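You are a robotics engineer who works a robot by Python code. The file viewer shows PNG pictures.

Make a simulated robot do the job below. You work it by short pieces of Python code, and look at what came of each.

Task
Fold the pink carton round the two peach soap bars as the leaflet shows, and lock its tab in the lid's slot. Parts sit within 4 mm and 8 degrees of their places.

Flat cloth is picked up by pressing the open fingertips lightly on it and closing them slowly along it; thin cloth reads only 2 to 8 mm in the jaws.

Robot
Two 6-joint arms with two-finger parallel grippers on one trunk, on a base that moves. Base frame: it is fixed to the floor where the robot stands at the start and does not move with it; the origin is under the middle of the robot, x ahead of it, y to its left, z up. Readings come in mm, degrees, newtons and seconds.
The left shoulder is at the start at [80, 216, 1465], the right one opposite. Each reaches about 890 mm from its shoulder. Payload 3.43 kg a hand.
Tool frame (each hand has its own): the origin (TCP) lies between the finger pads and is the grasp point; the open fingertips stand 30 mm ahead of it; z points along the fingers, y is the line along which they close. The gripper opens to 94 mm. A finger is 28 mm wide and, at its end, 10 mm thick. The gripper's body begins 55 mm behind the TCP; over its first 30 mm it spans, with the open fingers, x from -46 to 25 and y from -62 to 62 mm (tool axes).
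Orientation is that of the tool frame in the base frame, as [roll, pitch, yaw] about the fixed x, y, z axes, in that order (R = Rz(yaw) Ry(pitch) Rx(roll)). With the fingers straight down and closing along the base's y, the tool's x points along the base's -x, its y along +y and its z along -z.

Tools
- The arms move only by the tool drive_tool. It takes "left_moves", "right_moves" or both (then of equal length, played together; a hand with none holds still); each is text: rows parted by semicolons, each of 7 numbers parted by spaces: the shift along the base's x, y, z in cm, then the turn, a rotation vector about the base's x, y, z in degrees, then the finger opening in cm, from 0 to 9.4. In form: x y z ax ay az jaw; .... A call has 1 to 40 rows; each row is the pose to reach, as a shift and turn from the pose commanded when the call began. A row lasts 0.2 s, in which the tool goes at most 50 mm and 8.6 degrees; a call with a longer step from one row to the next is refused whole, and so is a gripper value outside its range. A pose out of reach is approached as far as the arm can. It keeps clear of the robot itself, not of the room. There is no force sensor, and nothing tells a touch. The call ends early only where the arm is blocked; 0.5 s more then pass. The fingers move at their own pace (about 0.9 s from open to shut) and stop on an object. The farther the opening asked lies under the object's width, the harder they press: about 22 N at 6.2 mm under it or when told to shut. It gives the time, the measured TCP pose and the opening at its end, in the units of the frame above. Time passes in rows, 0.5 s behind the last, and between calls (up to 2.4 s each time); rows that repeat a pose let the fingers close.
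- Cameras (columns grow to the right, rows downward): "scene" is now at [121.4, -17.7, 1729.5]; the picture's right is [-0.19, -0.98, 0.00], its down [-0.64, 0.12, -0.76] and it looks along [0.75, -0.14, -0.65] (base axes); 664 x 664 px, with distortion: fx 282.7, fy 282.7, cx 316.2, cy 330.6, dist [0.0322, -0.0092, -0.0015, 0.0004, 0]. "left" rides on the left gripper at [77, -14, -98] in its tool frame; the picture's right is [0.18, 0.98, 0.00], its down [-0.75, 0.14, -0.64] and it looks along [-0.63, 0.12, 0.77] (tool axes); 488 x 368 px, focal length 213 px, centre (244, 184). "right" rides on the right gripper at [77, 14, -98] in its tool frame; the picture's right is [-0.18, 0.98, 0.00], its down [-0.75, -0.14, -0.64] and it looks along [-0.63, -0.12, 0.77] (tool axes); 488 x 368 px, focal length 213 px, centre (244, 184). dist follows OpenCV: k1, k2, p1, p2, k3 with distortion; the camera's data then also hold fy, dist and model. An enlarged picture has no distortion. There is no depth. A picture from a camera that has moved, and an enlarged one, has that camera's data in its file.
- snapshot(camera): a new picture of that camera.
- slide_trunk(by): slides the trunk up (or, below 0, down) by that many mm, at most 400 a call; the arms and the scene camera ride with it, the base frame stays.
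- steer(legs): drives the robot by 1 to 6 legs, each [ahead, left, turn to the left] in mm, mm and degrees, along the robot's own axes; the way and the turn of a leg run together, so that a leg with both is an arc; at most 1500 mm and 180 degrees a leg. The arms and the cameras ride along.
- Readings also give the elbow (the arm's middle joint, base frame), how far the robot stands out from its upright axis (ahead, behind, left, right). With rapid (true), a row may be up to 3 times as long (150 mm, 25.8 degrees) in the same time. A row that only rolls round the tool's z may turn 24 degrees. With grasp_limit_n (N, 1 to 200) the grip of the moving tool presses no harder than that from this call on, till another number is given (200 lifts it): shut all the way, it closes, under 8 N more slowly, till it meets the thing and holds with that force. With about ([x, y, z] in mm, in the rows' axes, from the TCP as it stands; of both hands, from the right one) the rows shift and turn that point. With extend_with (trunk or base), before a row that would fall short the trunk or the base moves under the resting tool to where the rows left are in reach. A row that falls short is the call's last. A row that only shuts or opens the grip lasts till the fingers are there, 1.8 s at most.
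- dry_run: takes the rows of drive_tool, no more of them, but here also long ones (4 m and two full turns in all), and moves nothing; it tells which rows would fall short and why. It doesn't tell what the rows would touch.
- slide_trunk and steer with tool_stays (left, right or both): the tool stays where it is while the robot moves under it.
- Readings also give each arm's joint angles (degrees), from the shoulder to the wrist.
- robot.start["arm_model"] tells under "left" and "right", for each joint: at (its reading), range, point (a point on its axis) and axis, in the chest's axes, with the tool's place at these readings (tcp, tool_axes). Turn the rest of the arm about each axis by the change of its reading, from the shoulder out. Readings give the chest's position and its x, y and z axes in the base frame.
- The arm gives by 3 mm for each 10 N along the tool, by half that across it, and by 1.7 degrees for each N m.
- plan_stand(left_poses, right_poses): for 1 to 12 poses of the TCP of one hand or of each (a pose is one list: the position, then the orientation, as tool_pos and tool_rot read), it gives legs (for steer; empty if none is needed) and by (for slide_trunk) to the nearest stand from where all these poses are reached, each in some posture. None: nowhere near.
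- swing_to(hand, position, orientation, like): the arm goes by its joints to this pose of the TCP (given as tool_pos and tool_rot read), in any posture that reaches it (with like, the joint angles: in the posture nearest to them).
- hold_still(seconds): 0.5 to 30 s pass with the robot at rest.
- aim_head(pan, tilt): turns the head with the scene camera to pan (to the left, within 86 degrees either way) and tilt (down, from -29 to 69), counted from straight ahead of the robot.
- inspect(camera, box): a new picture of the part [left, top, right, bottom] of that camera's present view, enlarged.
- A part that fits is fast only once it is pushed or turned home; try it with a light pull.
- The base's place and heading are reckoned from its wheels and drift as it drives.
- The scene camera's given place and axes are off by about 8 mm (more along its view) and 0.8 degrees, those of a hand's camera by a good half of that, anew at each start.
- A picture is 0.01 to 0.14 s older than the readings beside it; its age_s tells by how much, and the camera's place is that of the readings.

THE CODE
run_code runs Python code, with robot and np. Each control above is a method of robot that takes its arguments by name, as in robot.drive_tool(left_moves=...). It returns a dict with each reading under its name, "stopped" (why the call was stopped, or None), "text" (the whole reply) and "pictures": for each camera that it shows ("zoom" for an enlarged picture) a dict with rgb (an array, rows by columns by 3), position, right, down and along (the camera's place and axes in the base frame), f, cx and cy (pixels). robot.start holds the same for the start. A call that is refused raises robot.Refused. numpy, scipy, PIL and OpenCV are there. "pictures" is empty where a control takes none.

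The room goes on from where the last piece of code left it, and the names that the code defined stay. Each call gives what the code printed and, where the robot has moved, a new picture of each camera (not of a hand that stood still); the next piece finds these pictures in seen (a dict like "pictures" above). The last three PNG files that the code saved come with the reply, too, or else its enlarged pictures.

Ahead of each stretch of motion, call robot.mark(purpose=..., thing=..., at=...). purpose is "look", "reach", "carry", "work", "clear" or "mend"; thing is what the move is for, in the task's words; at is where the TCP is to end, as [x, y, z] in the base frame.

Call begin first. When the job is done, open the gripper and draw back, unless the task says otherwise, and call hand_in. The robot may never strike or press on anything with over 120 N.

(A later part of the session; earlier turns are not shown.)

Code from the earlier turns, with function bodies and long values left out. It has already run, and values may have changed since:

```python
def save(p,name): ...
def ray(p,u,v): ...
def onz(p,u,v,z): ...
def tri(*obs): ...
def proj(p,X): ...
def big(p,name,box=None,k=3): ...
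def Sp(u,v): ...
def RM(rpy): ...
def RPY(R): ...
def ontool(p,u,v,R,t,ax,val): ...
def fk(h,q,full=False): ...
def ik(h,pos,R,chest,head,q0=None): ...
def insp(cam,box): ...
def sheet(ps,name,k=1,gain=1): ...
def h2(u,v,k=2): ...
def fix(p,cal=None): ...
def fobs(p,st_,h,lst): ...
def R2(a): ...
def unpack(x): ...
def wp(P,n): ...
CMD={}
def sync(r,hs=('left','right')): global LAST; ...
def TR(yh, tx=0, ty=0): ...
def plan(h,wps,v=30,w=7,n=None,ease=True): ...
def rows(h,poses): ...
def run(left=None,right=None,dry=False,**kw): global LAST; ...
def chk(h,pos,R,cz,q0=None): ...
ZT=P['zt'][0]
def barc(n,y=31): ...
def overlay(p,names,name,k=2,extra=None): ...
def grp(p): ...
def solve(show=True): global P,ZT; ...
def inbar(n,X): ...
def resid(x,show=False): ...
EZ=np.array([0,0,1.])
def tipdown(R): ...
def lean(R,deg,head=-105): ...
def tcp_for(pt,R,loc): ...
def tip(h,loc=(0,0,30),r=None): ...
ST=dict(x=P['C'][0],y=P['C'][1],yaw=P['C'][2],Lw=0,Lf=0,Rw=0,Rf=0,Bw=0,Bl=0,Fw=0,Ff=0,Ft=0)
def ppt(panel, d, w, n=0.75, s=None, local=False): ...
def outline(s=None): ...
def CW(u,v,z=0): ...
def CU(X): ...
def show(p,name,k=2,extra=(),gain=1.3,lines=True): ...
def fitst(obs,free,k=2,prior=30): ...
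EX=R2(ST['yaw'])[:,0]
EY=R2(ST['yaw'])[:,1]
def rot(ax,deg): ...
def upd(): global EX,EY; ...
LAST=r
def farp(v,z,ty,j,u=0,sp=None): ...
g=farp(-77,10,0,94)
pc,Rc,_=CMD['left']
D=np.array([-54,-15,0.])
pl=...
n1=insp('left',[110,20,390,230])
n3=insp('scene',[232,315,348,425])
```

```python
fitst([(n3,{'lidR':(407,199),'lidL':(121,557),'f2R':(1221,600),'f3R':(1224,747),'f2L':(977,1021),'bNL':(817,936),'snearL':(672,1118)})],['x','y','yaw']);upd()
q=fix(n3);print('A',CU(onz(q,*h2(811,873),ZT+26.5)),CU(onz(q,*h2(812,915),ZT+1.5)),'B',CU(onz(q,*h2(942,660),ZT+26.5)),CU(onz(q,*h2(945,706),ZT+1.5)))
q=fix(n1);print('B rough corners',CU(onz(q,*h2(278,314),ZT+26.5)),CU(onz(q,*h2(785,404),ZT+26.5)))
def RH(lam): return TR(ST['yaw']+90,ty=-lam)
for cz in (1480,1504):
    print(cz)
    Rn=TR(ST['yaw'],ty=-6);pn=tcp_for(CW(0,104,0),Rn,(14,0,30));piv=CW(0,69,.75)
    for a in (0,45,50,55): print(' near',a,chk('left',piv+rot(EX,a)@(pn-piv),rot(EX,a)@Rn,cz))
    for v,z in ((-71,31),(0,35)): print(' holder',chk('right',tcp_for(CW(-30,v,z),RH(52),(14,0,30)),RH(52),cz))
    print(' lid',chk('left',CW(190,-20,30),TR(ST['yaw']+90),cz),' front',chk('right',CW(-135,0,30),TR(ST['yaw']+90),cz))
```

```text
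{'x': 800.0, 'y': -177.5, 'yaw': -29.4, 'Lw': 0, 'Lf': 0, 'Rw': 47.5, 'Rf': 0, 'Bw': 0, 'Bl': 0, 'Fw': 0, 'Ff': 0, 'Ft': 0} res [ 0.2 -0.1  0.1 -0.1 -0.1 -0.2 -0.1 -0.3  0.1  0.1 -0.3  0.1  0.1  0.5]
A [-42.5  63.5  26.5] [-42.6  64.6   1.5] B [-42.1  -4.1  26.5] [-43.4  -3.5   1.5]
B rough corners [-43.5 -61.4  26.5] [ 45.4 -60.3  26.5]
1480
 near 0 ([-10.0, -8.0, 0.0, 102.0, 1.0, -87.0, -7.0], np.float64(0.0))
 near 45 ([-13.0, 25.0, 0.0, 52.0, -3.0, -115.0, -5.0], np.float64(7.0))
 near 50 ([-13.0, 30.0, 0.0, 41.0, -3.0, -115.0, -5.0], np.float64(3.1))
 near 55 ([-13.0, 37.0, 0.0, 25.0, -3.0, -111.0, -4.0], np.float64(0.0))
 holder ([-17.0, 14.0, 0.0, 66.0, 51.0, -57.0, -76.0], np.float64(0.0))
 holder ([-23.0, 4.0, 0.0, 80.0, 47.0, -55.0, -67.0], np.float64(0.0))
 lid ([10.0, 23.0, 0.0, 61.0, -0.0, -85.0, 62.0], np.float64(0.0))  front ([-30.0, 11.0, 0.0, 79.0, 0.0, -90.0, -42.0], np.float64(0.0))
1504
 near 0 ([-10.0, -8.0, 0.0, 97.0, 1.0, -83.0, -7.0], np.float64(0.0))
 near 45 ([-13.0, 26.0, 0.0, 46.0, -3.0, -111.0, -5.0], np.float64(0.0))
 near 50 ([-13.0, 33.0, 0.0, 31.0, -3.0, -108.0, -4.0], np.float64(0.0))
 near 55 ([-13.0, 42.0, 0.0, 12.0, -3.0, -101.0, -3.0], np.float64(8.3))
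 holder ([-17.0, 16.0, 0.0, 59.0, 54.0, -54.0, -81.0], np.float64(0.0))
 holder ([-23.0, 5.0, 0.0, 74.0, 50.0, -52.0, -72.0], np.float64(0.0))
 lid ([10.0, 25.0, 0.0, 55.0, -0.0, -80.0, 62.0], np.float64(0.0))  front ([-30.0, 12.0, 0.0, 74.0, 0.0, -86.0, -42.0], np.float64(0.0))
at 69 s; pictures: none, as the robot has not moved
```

```python
Rn=TR(ST['yaw'],ty=-6);hov=tcp_for(CW(0,104,5),Rn,(14,0,30))
robot.mark(purpose='reach',thing='near side wall of the pink carton',at=hov.round().tolist())
e0=np.array(LAST['left_tool_pos'])-CMD['left'][0];z0=LAST['chest position'][2]
r=robot.slide_trunk(by=77);LAST=r;dz=r['chest position'][2]-z0;print(dz,r['left_tool_pos'],r['right_tool_pos'])
sync(r);CMD['left'][0]-=np.array([0,0,-.8])
OFF=np.array([0.,0,-.8])
pl=plan('left',[(tcp_for(CW(0,60,66),Rn,(14,0,30)),Rn,94),(tcp_for(CW(0,103,32),Rn,(14,0,30)),Rn,94),(hov-OFF,Rn,94,12)],v=36)
r=run(left=pl,dry=True)
if 'every row' in r['text']:
    r=run(left=pl)
    n1=insp('left',[130,40,370,220]);show(n1,'n1.png');print(CU(tip('left',(14,-47,30))),CU(tip('left',(14,47,30))))
```

```text
77.20000000000005 [755.8, -256.0, 979.0] [381.5, 93.4, 1030.0]
9 rows: every row is in reach
9 rows t 72.2 stopped None chest z 1496.0
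left [844.9, -95.2, 898.5] err [-0.9  1.1 -0.1] rot err [ 0.1 -0.2 -0.4] open 93.8 q [-10.4, -8.1, 0.0, 99.3, 0.7, -85.5, -7.4]
["left joints allow a turn about the tool's z of: [160.0, -180.0]"]
[-48.2 105.    5.6] [ 45.8 104.2   5.8]
at 72 s; pictures: scene, right, left, n1.png
```

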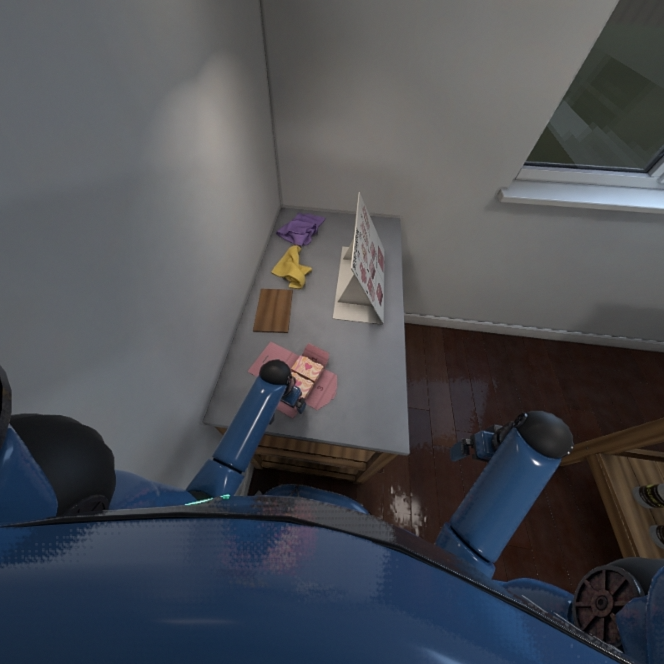

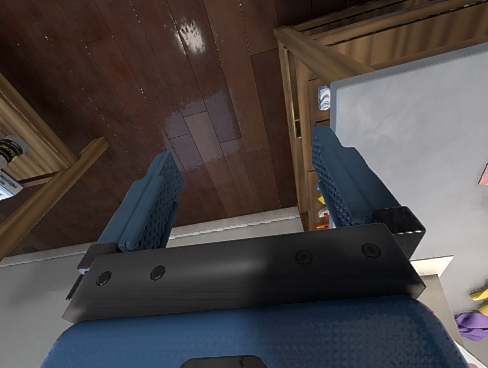

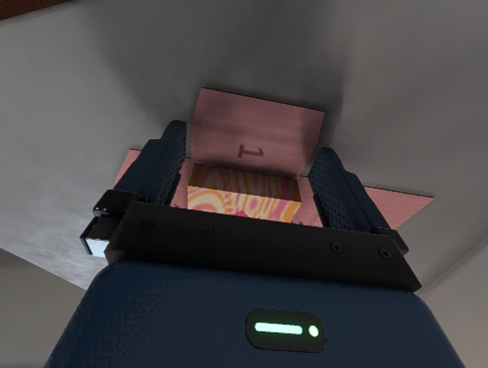

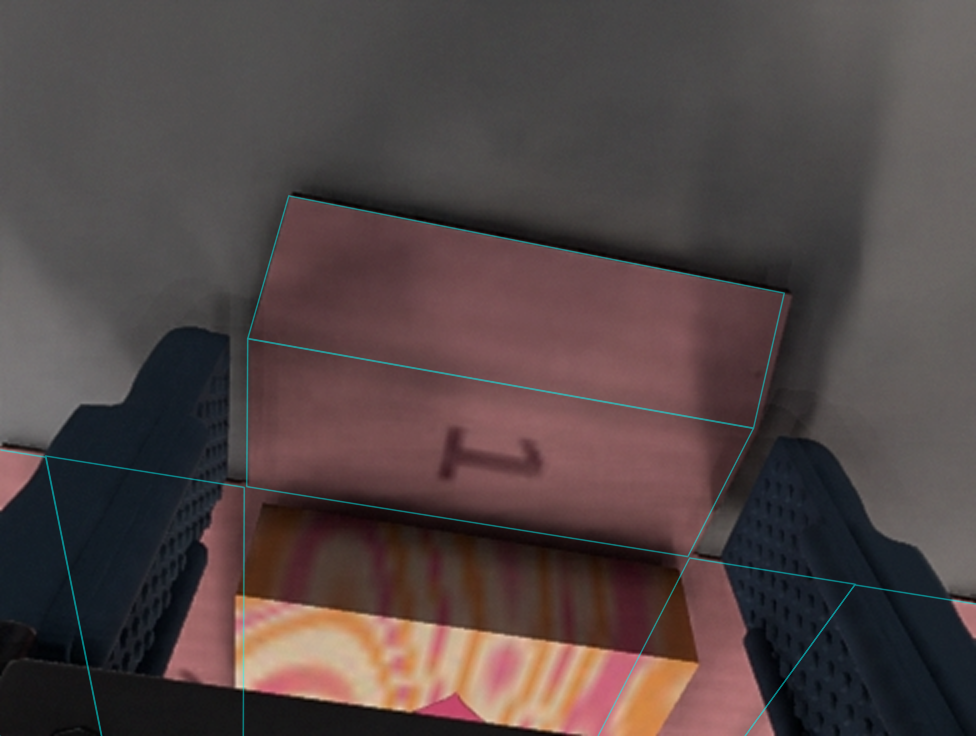

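```python
q=fix(n1);print('A bottom',CU(onz(q,*h2(263,505),ZT+1.5)),CU(onz(q,*h2(679,573),ZT+1.5)),'crease',CU(onz(q,*h2(245,486),ZT+1.5)),CU(onz(q,*h2(692,557),ZT+1.5)))
pc,Rc,_=CMD['left'];t=pc+0.8*EX-0.5*EY-[0,0,8.2];Rc=rot(EZ,.3)@Rc
pl=plan('left',[(pc+0.8*EX-0.5*EY-[0,0,2],Rc,94),(t,Rc,94)],v=3)
r=run(left=pl+[(t,Rc,86.5)])
n1=insp('left',[130,40,370,220]);show(n1,'n1.png');print(CU(tip('left',(14,-47,30))),CU(tip('left',(14,47,30))))
```

```text
A bottom [-42.4  64.7   1.5] [45.8 63.9  1.5] crease [-46.1  69.    1.5] [46.8 68.9  1.5]
5 rows t 73.9 stopped None chest z 1497.1
left [845.7, -96.4, 890.7] err [-0.6  0.7  0.3] rot err [-0.1  0.  -0.3] open 91.3 q [-10.4, -8.1, 0.0, 98.1, 0.7, -83.9, -7.0]
["left joints allow a turn about the tool's z of: [160.0, -180.0]"]
[-47.  103.8  -2.1] [ 47.  103.8  -2.1]
at 74 s; pictures: scene, left, n1.png
```

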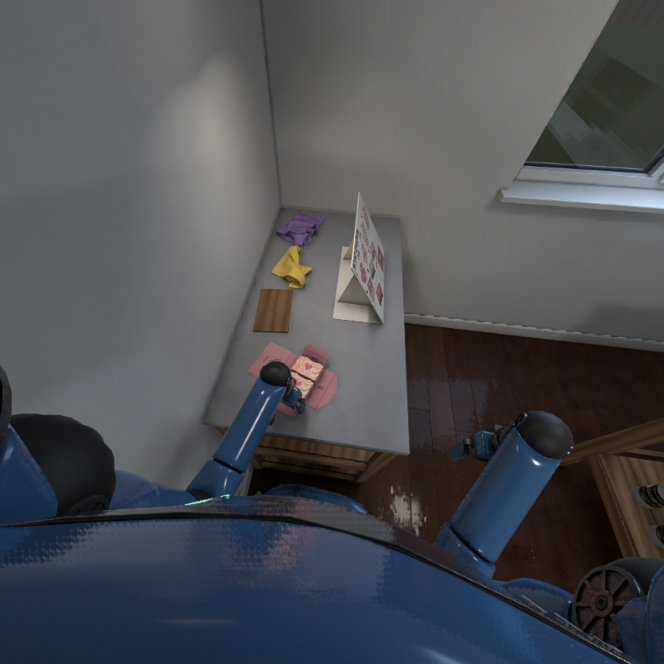

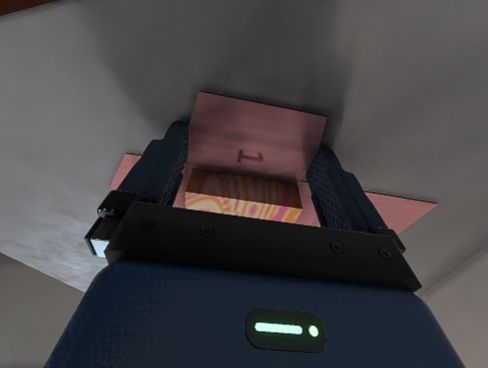

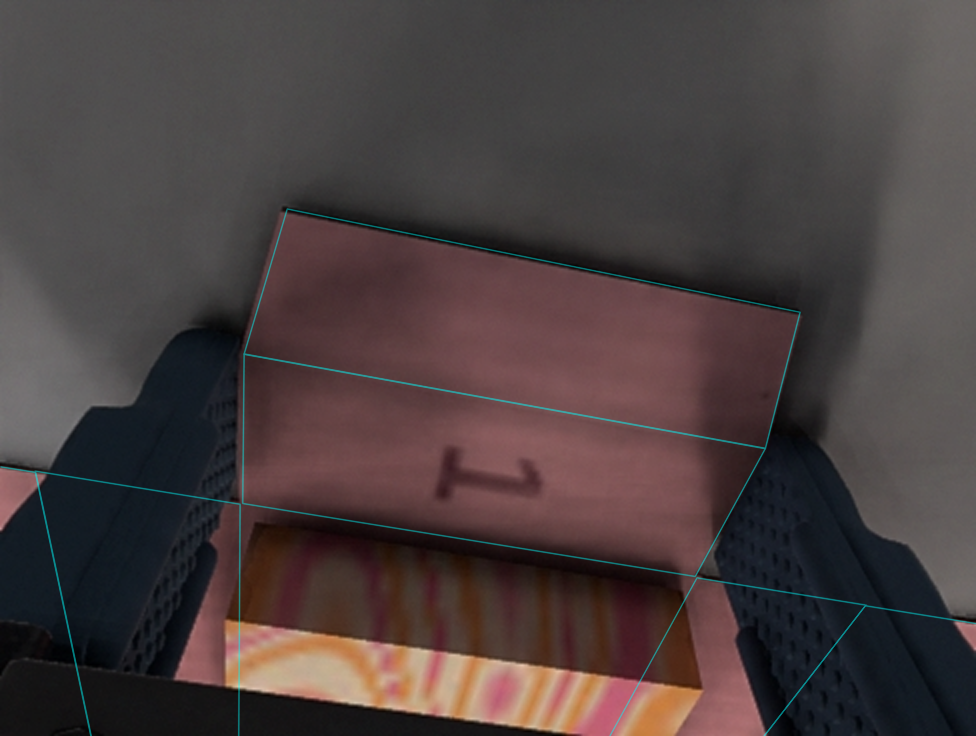

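```python
n2=insp('left',[275,150,335,210]);n3=insp('left',[165,140,225,200]);show(n2,'n2.png',gain=1.8)
Rg=RM(LAST['left_tool_rot']);pg=np.array(LAST['left_tool_pos']);q=fix(n1)
zt_=ZT+0.3
for nm,uv,z in (('bar+ top',(702,688),26.5),('bar- top',(225,620),26.5),('bar+ bot',(683,592),1.5),('bar- bot',(255,524),1.5),('wall+',(765,448),1.5),('wall-',(240,353),1.5)): print(nm,[Rg.T@(onz(q,*h2(*uv),ZT+z+dz)-pg) for dz in (0,-1.5)])
```

```text
bar+ top [array([-28.8,  45.2,   5.8]), array([-30.4,  46.2,   7.5])]
bar- top [array([-29.1, -43.6,   5.8]), array([-30.7, -44. ,   7.5])]
bar+ bot [array([-26. ,  45.3,  30.6]), array([-27.3,  46. ,  32.3])]
bar- bot [array([-25.9, -43.3,  30.6]), array([-27.2, -43.5,  32.3])]
wall+ [array([11.8, 45.9, 26.6]), array([11. , 46.7, 28.2])]
wall- [array([ 11.9, -46.3,  26.6]), array([ 11. , -46.6,  28.2])]
at 74 s; pictures: n2.png
```

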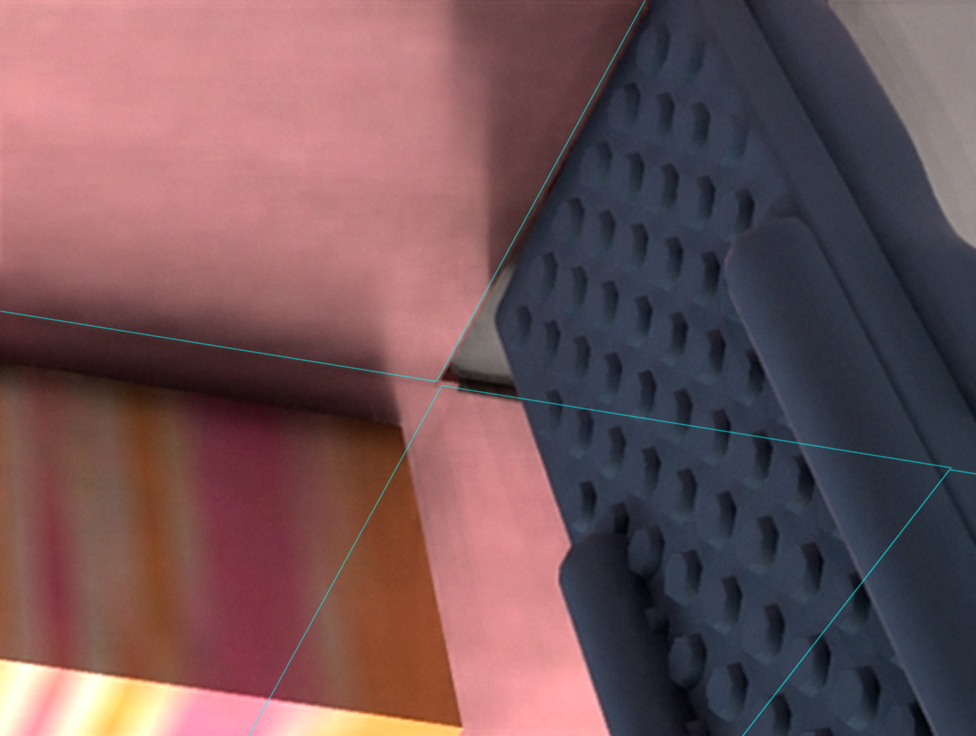

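```python
pc,Rc,_=CMD['left'];pc=pc+[0,0,1.4];piv=pc+Rc@np.array([14,0,30])-34.8*EY+0.75*EZ
pl=[(piv+rot(EX,a)@(pc-piv),rot(EX,a)@Rc,86.5) for a in (2,7,14,21,28,34,40,46,50,52)]
r=run(left=pl,dry=True)
if 'every row' in r['text']:
    robot.mark(purpose='work',thing='near side wall of the pink carton',at=pl[-1][0].round().tolist())
    r=run(left=pl)
    ST['Lw']=52
    n1=insp('left',[130,40,370,220]);show(n1,'n1.png');n3=insp('scene',[240,330,346,430]);show(n3,'n3.png')
```

```text
10 rows: every row is in reach
10 rows t 76.5 stopped None chest z 1497.1
left [829.5, -125.4, 900.5] err [-0.4  0.7  1.5] rot err [-0.   0.2 -0.3] open 87.9 q [-13.2, 35.8, 0.0, 26.2, -3.3, -107.8, -3.9]
["left joints allow a turn about the tool's z of: [160.0, -170.0]"]
at 77 s; pictures: scene, left, n1.png, n3.png
```

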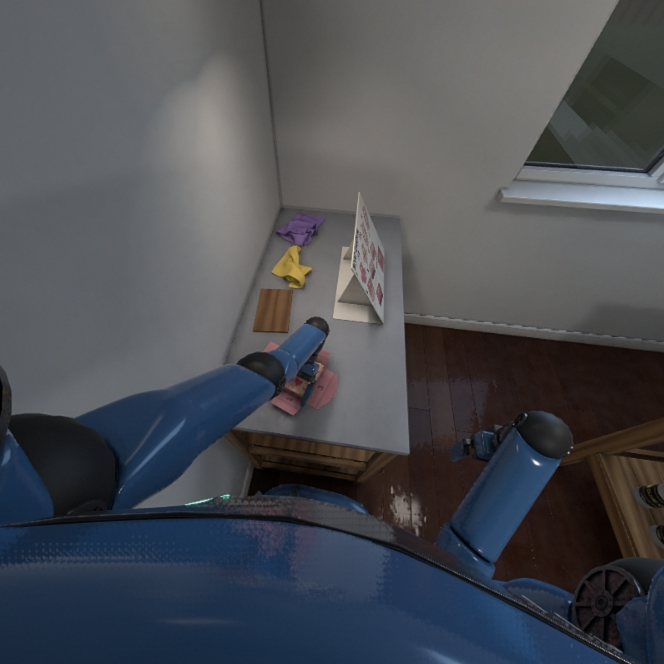

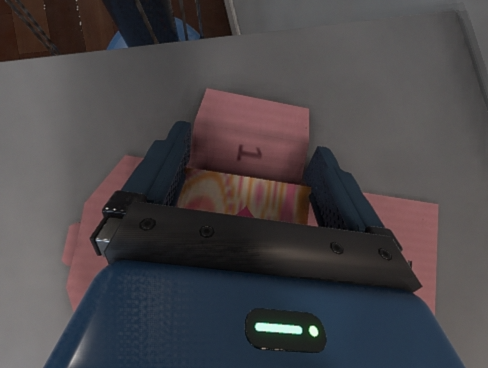

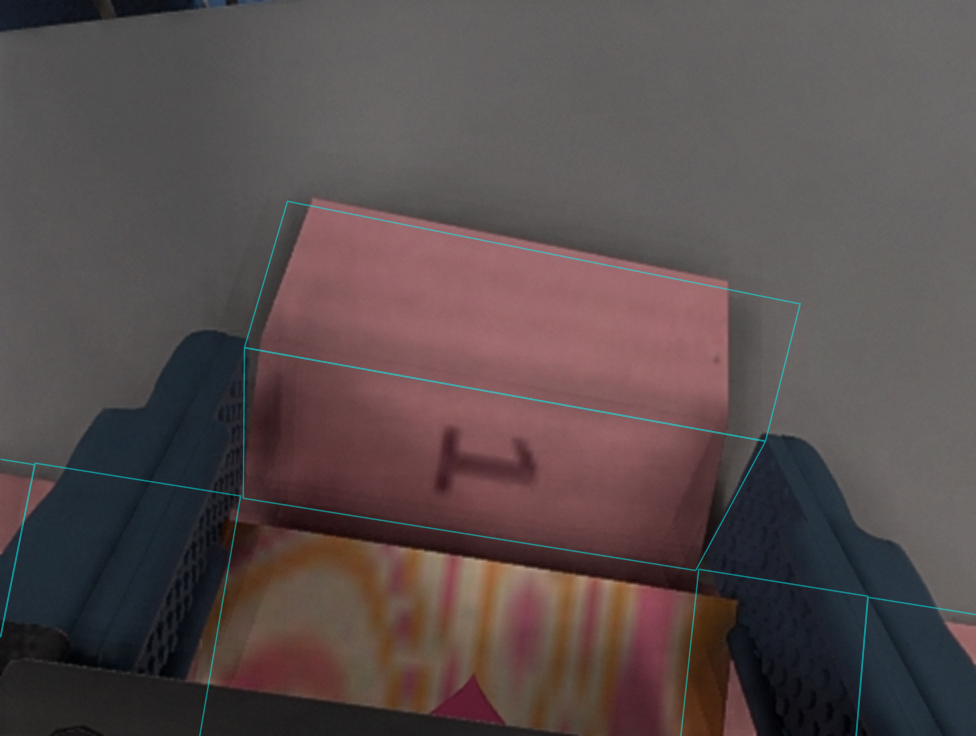

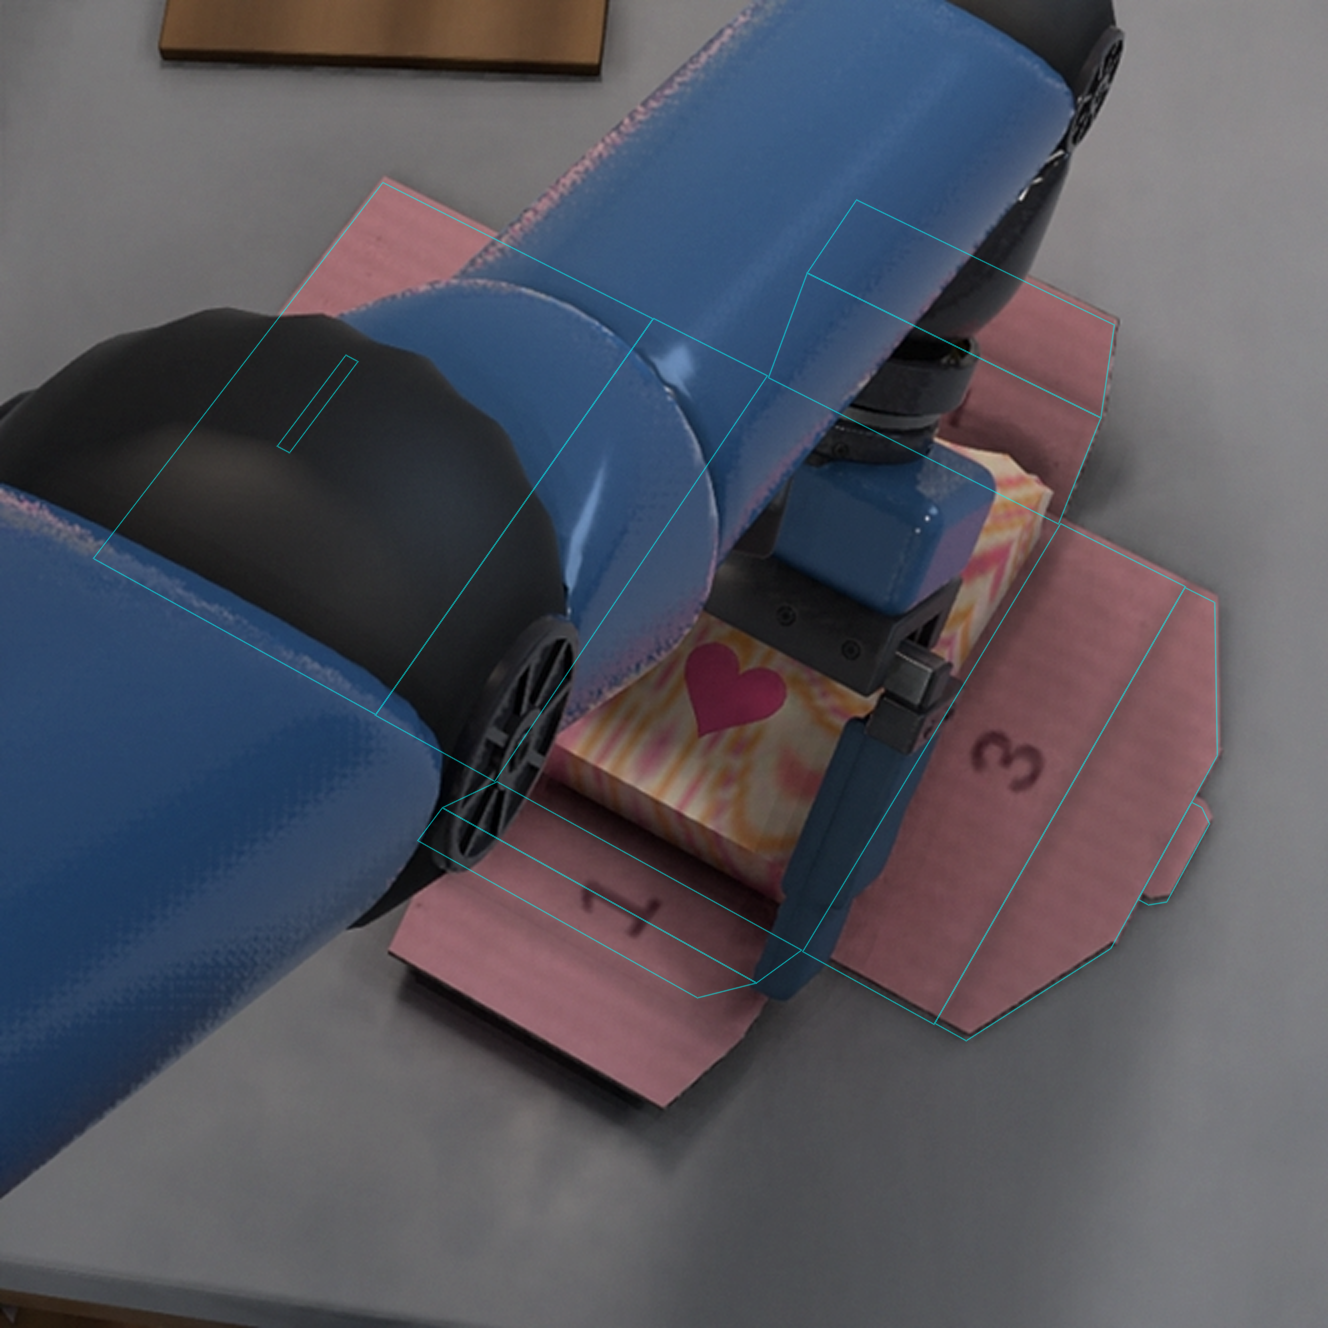

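```python
ST['Lw']=10
fitst([(n3,{'lidR':(385,177),'f2R':(1217,596),'f3R':(1220,750),'f2L':(969,1033),'f3L':(1115,942),'snearL':(663,1106),'sfarL':(388,951)}),(n1,{'snearL':(312,199),'sfarL':(728,281)})],['x','y','yaw','Lw']);upd()
q=fix(n1);print('A top',CU(onz(q,*h2(222,519),ZT+26.5)),CU(onz(q,*h2(738,601),ZT+26.5)))
q=fix(n3);print('heart tip',CU(onz(q,*h2(701,737),ZT+26.5)))
print(CU(tip('left',(14,0,30))),CU(tip('left',(-14,0,30))))
```

```text
{'x': 799.0, 'y': -179.4, 'yaw': -29.4, 'Lw': 14.7, 'Lf': 0, 'Rw': 47.5, 'Rf': 0, 'Bw': 0, 'Bl': 0, 'Fw': 0, 'Ff': 0, 'Ft': 0} res [ 0.4 -0.1  0.2 -0.1  0.1 -0.5  0.2 -0.1 -0.2 -0.4 -0.1  0.4  0.2 -0.2  0.7 -0.7 -0.3 -0.5]
A top [-44.8  62.   26.5] [44.1 61.8 26.5]
heart tip [-0.6 42.8 26.5]
[ 0.2 93.3 28.2] [ 0.1 73.8  8.1]
at 77 s; pictures: none, as the robot has not moved
```

```python
pc,Rc,_=CMD['left'];t=pc+4.4*EY+0.4*EX
robot.mark(purpose='mend',thing='near peach soap bar',at=t.round().tolist())
r=run(left=[(pc,Rc,83),(pc+[0,0,1],Rc,83),((pc+t)/2+[0,0,1.2],Rc,83),(t+[0,0,1],Rc,83),(t,Rc,83),(t,Rc,94)])
n1=insp('left',[130,40,370,220]);show(n1,'n1.png');n3=insp('scene',[240,330,346,430]);show(n3,'n3.png')
```

```text
6 rows t 78.7 stopped None chest z 1496.2
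left [831.1, -120.9, 897.3] err [-1.3  1.6 -1.7] rot err [ 0.1  0.1 -0.2] open 94.2 q [-13.1, 33.8, 0.0, 29.6, -3.3, -109.3, -4.0]
["left joints allow a turn about the tool's z of: [160.0, -170.0]"]
at 79 s; pictures: scene, left, n1.png, n3.png
```

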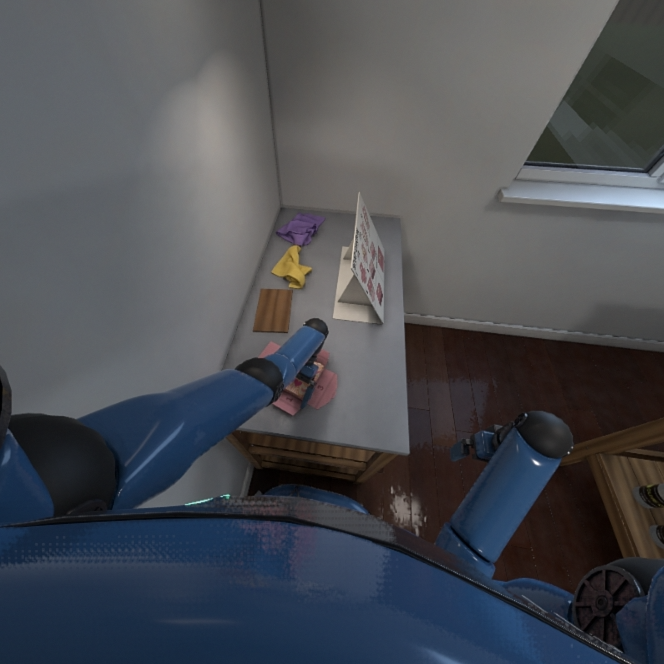

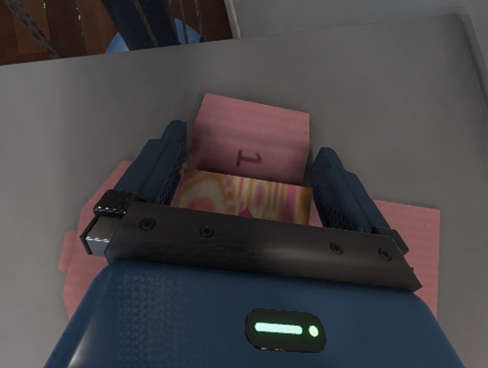

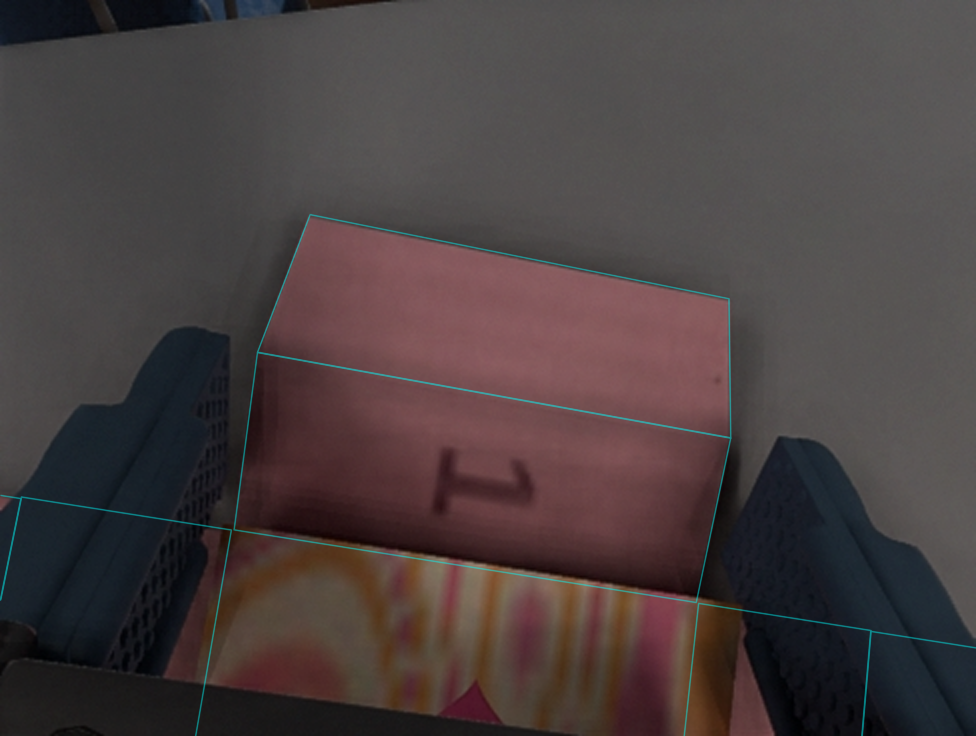

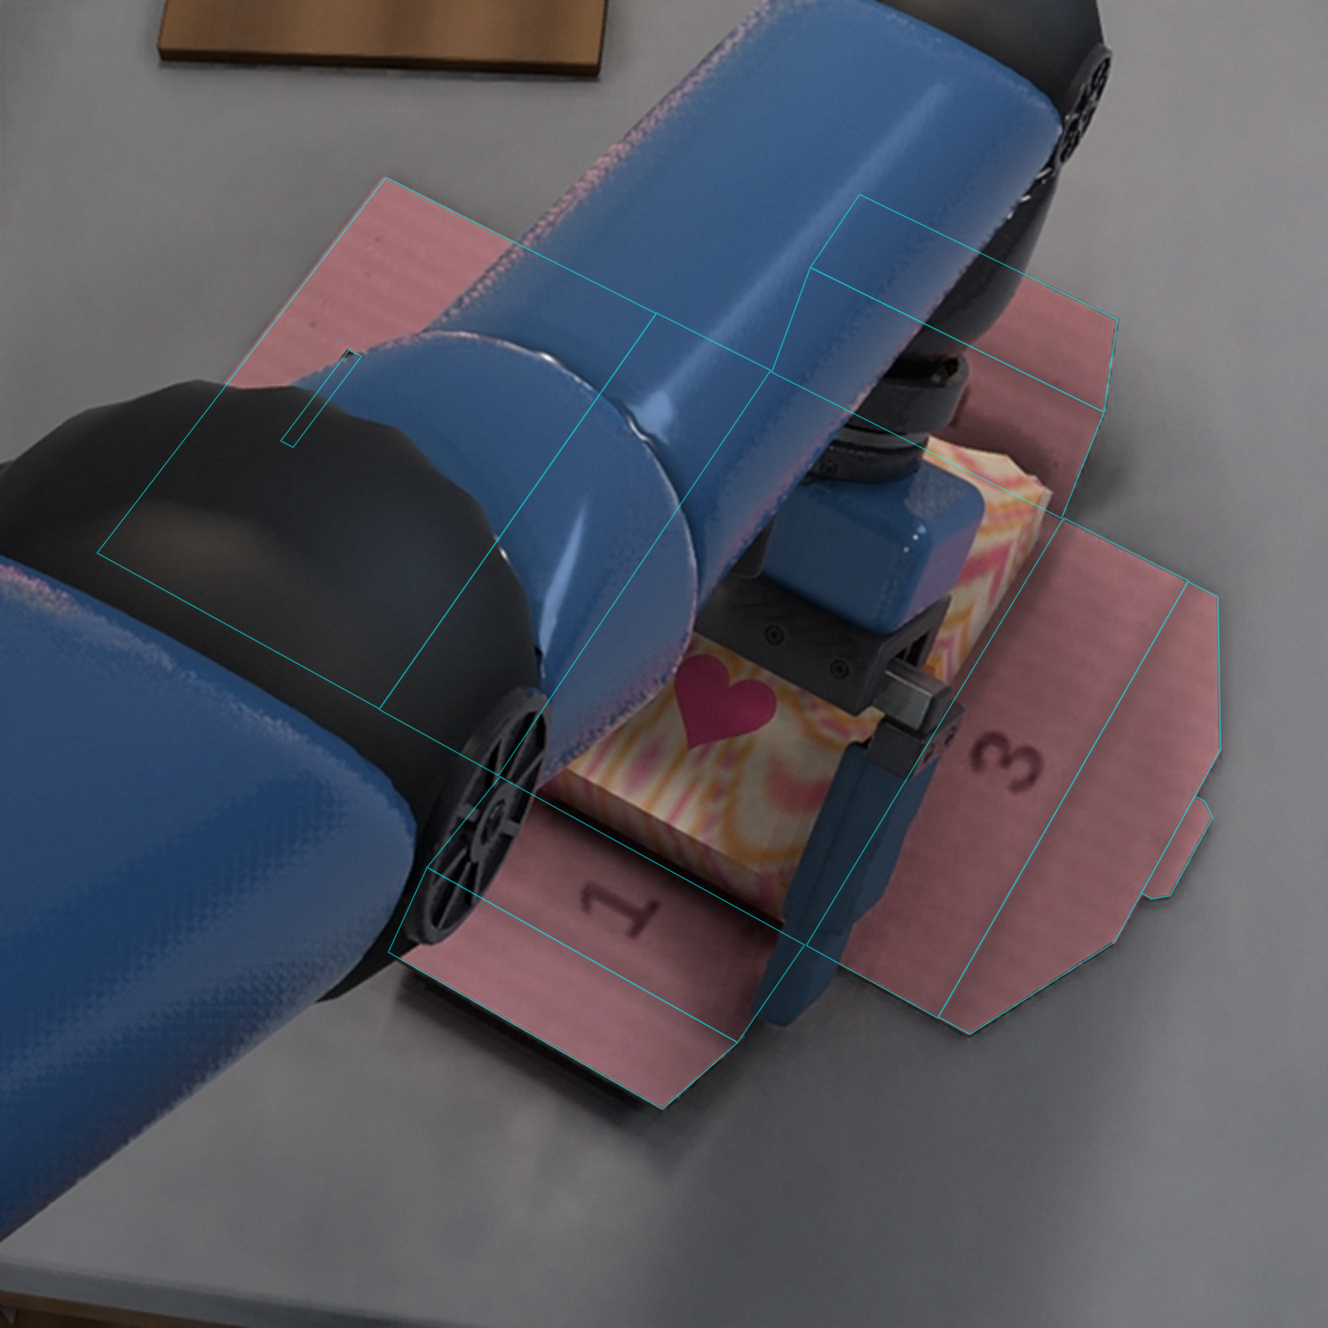

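```python
q=fix(n1);print('A top',CU(onz(q,*h2(222,524),ZT+26.5)),CU(onz(q,*h2(743,606),ZT+26.5)))
def nearp(v,z,ln,j,u=18,sp=None):   # inner tip corner of the left hand, leaning outward by ln
    R=TR(ST['yaw'],ty=-ln);w=(tcp_for(CW(u,v,z),R,(-14,0,30))-OFF,R,j);return w+((sp,) if sp else ())
OFFR=np.array([0.,0,-.8])
def hold(u,vf,z,j=94,lam=52,sp=None):  # lower tip corner of the right hand's far pad
    R=RH(lam);w=(tcp_for(CW(u,vf+j/2,z),R,(14,0,30))-OFFR,R,j);return w+((sp,) if sp else ())
OFF=np.array([-.6,.8,-.8])
wl=[nearp(88,24,-34,94,u=0),nearp(118,36,-12,80,u=4),nearp(136,24,6,40,u=14),nearp(133,8,12,12,sp=9)]
pr_=CMD['right'][0]
wr=[(pr_+[130,-95,-10],TR(18,ty=-18),94),hold(-110,-116,70),hold(-66,-118,42,sp=25)]
pR=plan('right',wr,v=42,w=7.5);pL=plan('left',wl,v=25,w=7)
print(len(pL),len(pR))
r=run(left=pL,right=pR,dry=True)
```

```text
A top [-43.9  65.8  26.5] [44.3 65.8 26.5]
11 15
15 rows: left hand would fall short: row 2, 3, 4, 5, 6 (row 2: joint 5 at its end (1 is at the shoulder); short by 12.0 mm and 5.0 degrees; another posture of the arm reaches the last pose; with extend_with the robot looks for a place from which the rows are in reach)
at 79 s; pictures: scene
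```

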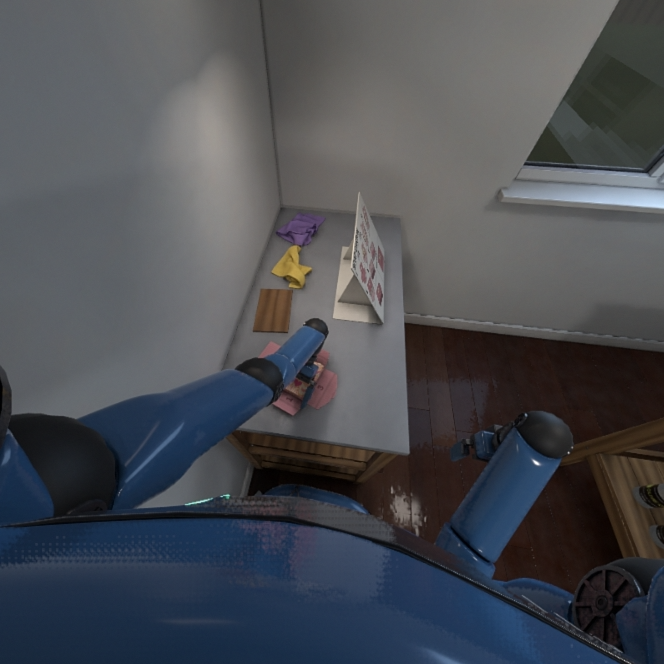

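```python
wl=[nearp(77,10,-32,94,u=0),nearp(81,15,-18,94,u=0),nearp(96,24,-6,94,u=0),nearp(125,25,3,84,u=3),nearp(137,19,9,40,u=14),nearp(133,8,12,12,sp=9)]
pL=plan('left',wl,v=25,w=6.5)
r=run(left=pL,right=pR,dry=True)
if 'every row' in r['text']:
    robot.mark(purpose='reach',thing='both side walls of the pink carton',at=pL[-1][0].round().tolist())
    r=run(left=pL,right=pR)
    n1=insp('left',[130,40,370,220]);show(n1,'n1.png');n2=insp('right',[90,0,400,235]);show(n2,'n2.png');n3=insp('scene',[240,325,356,435]);show(n3,'n3.png')
```

```text
15 rows: every row is in reach
15 rows t 82.1 stopped None chest z 1496.2
left [889.4, -56.8, 895.3] err [-1.  -1.  -1.5] rot err [ 0.   0.1 -0.2] open 12.0 q [-3.3, -19.6, 0.0, 107.9, 3.0, -76.7, -14.5]
right [692.6, -201.8, 935.1] err [-0.9 -0.4  1.3] rot err [-0.1  0.2 -0. ] open 93.9 q [-12.6, 11.3, 0.0, 69.7, 51.1, -60.9, -78.2]
["left joints allow a turn about the tool's z of: [150.0, -180.0]", "right joints allow a turn about the tool's z of: [250.0, -90.0]"]
at 82 s; pictures: scene, right, left, n1.png, n2.png, n3.png
```

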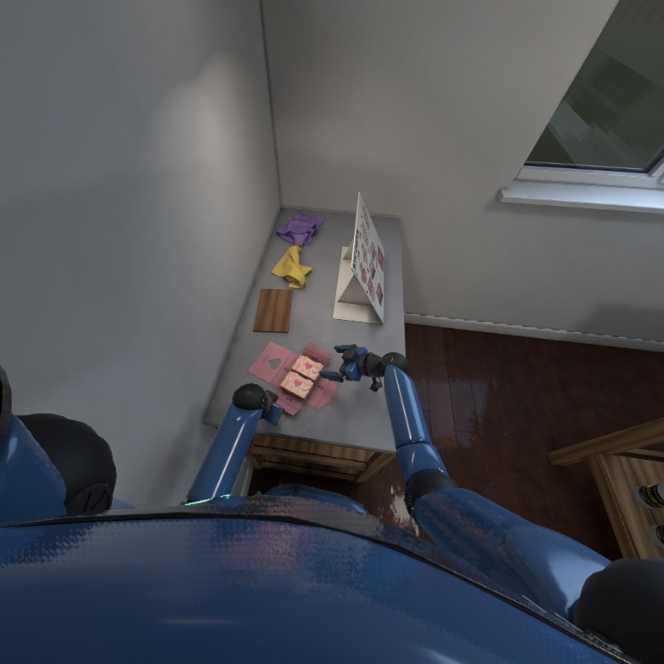

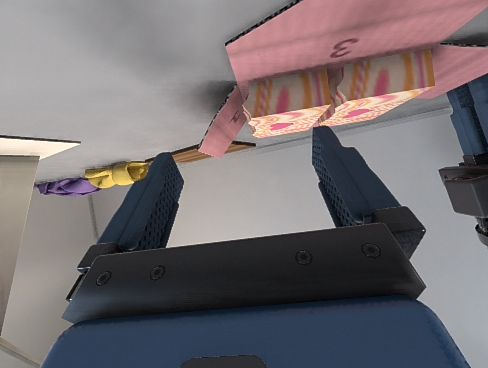

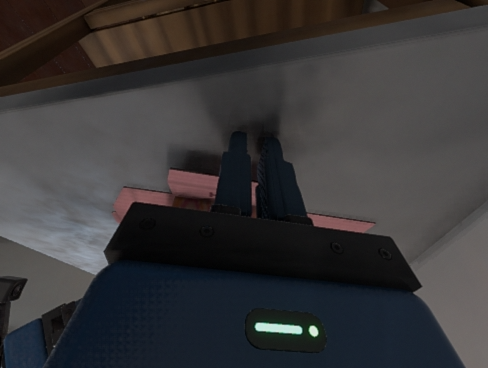

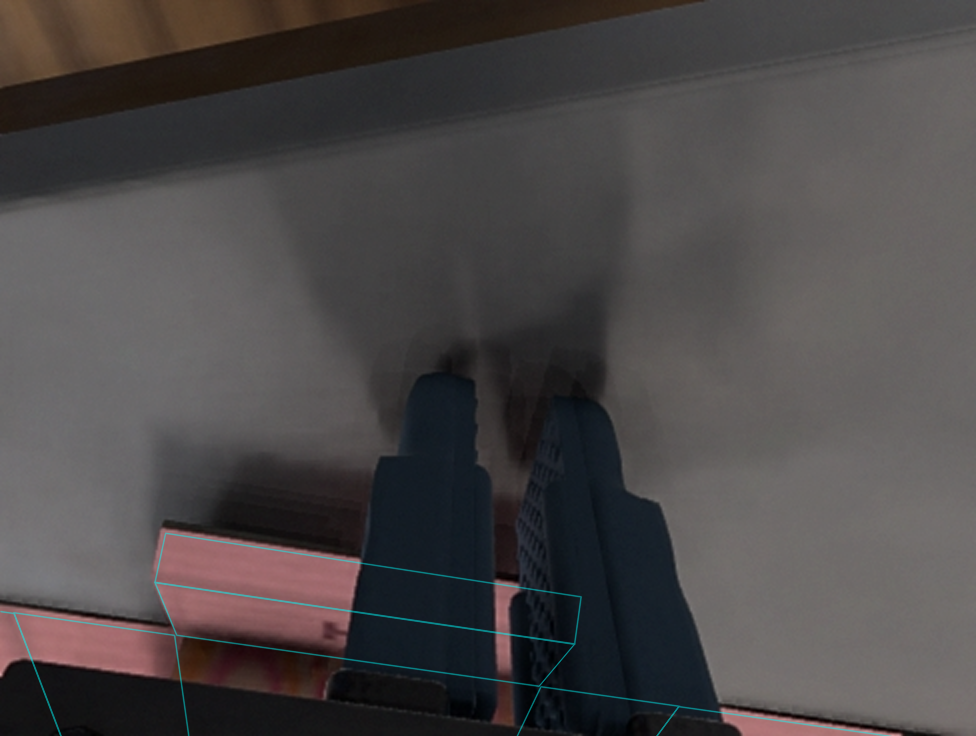

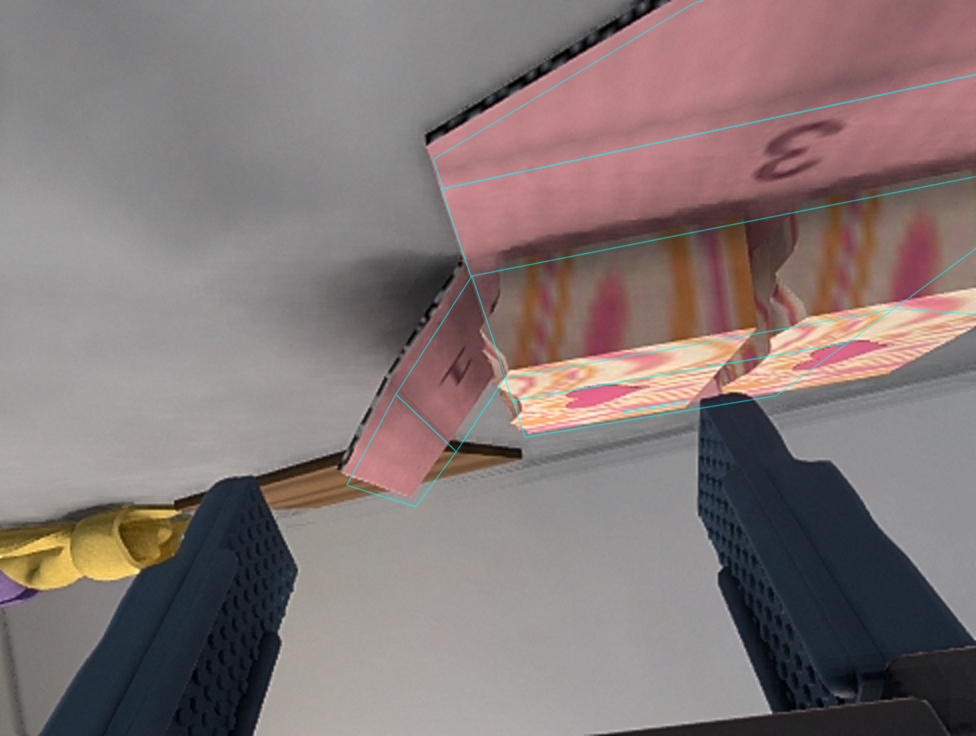

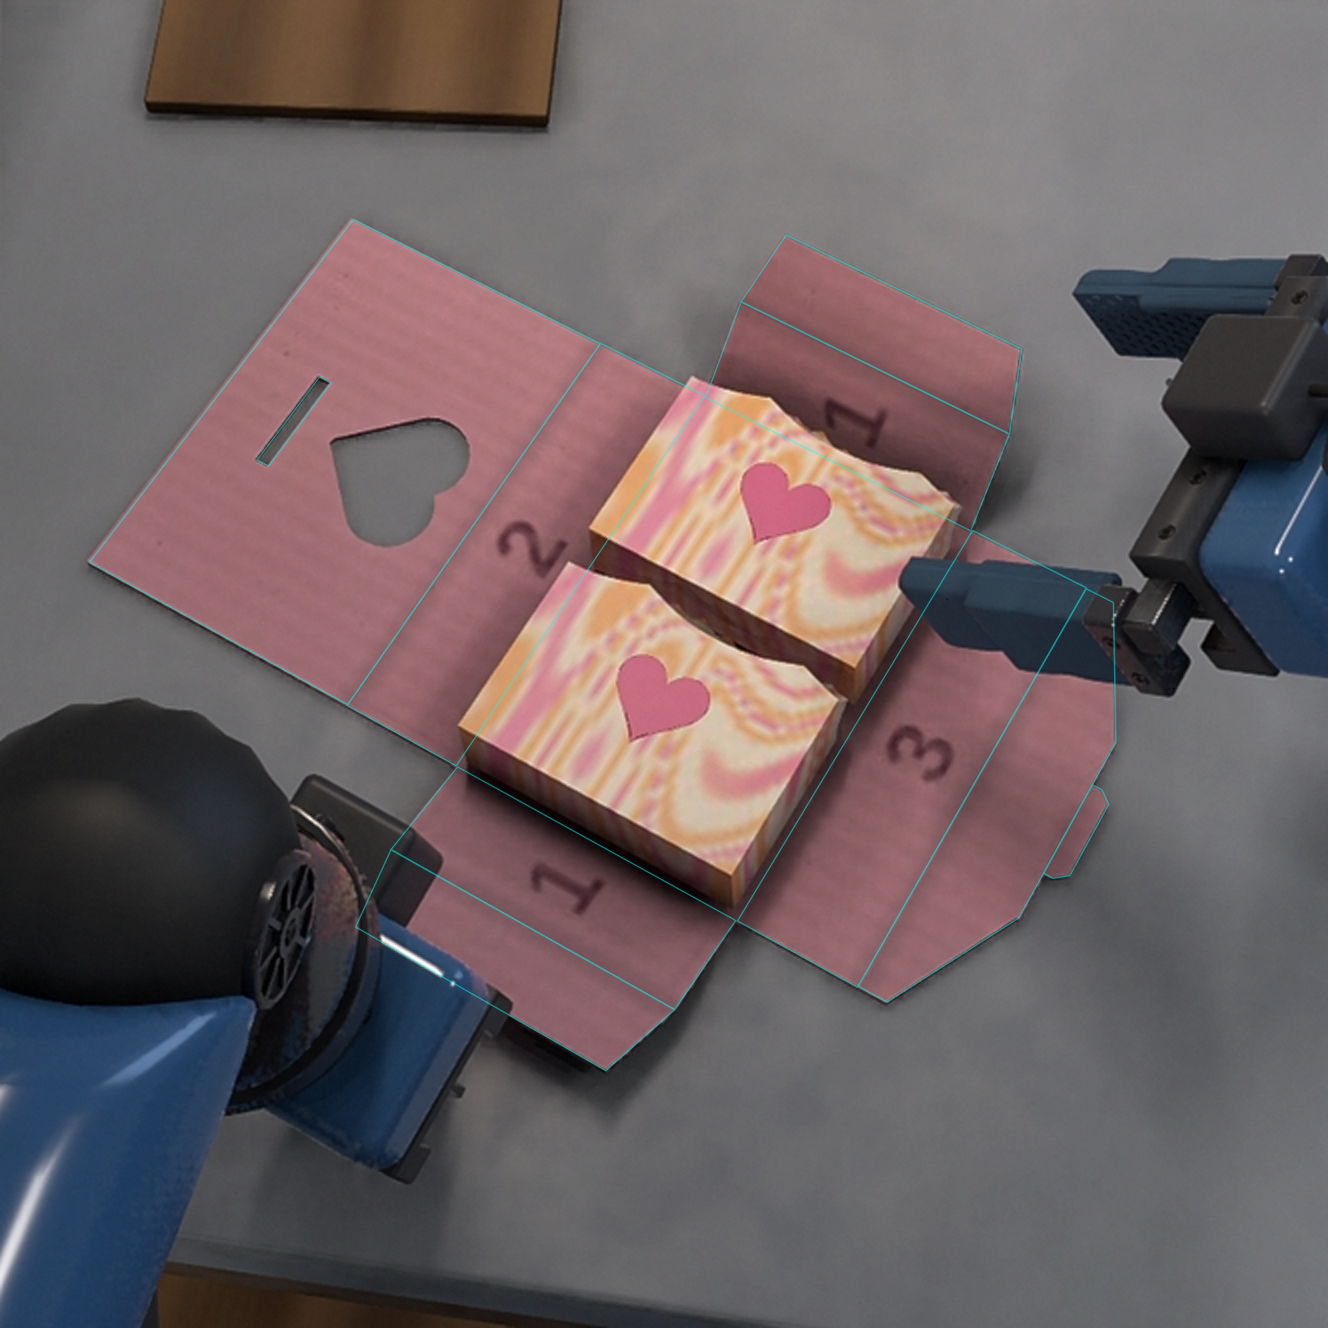

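```python
q=fix(n3);BA=[CU(onz(q,*h2(*uv),ZT+26.5)) for uv in ((459,726),(733,870),(568,562))];BB=[CU(onz(q,*h2(*uv),ZT+26.5)) for uv in ((590,528),(856,668),(692,376))];print(BA,BB)
print('right pad corners in scene',[np.round((proj(q,tip('right',(sx,sy,30)))+.5)*2-.5) for sx in (-13.6,13.6) for sy in (-48,48)])
n4=insp('right',[330,0,488,130]);show(n4,'n4.png')
n5=insp('scene',[315,338,360,388]);show(n5,'n5.png',extra=[[tip('right',(-13.6,sy,0)),tip('right',(-13.6,sy,30)),tip('right',(13.6,sy,30)),tip('right',(13.6,sy,0))] for sy in (-48,48)],lines=False)
```

```text
[array([44.1, 66.2, 26.5]), array([-43.3,  64.7,  26.5]), array([44.6,  8.8, 26.5])] [array([44.8, -3.5, 26.5]), array([-43.3,  -3.2,  26.5]), array([ 45. , -60.9,  26.5])]
right pad corners in scene [array([1074.,  295.]), array([914., 558.]), array([1121.,  356.]), array([965., 619.])]
at 82 s; pictures: n4.png, n5.png
```

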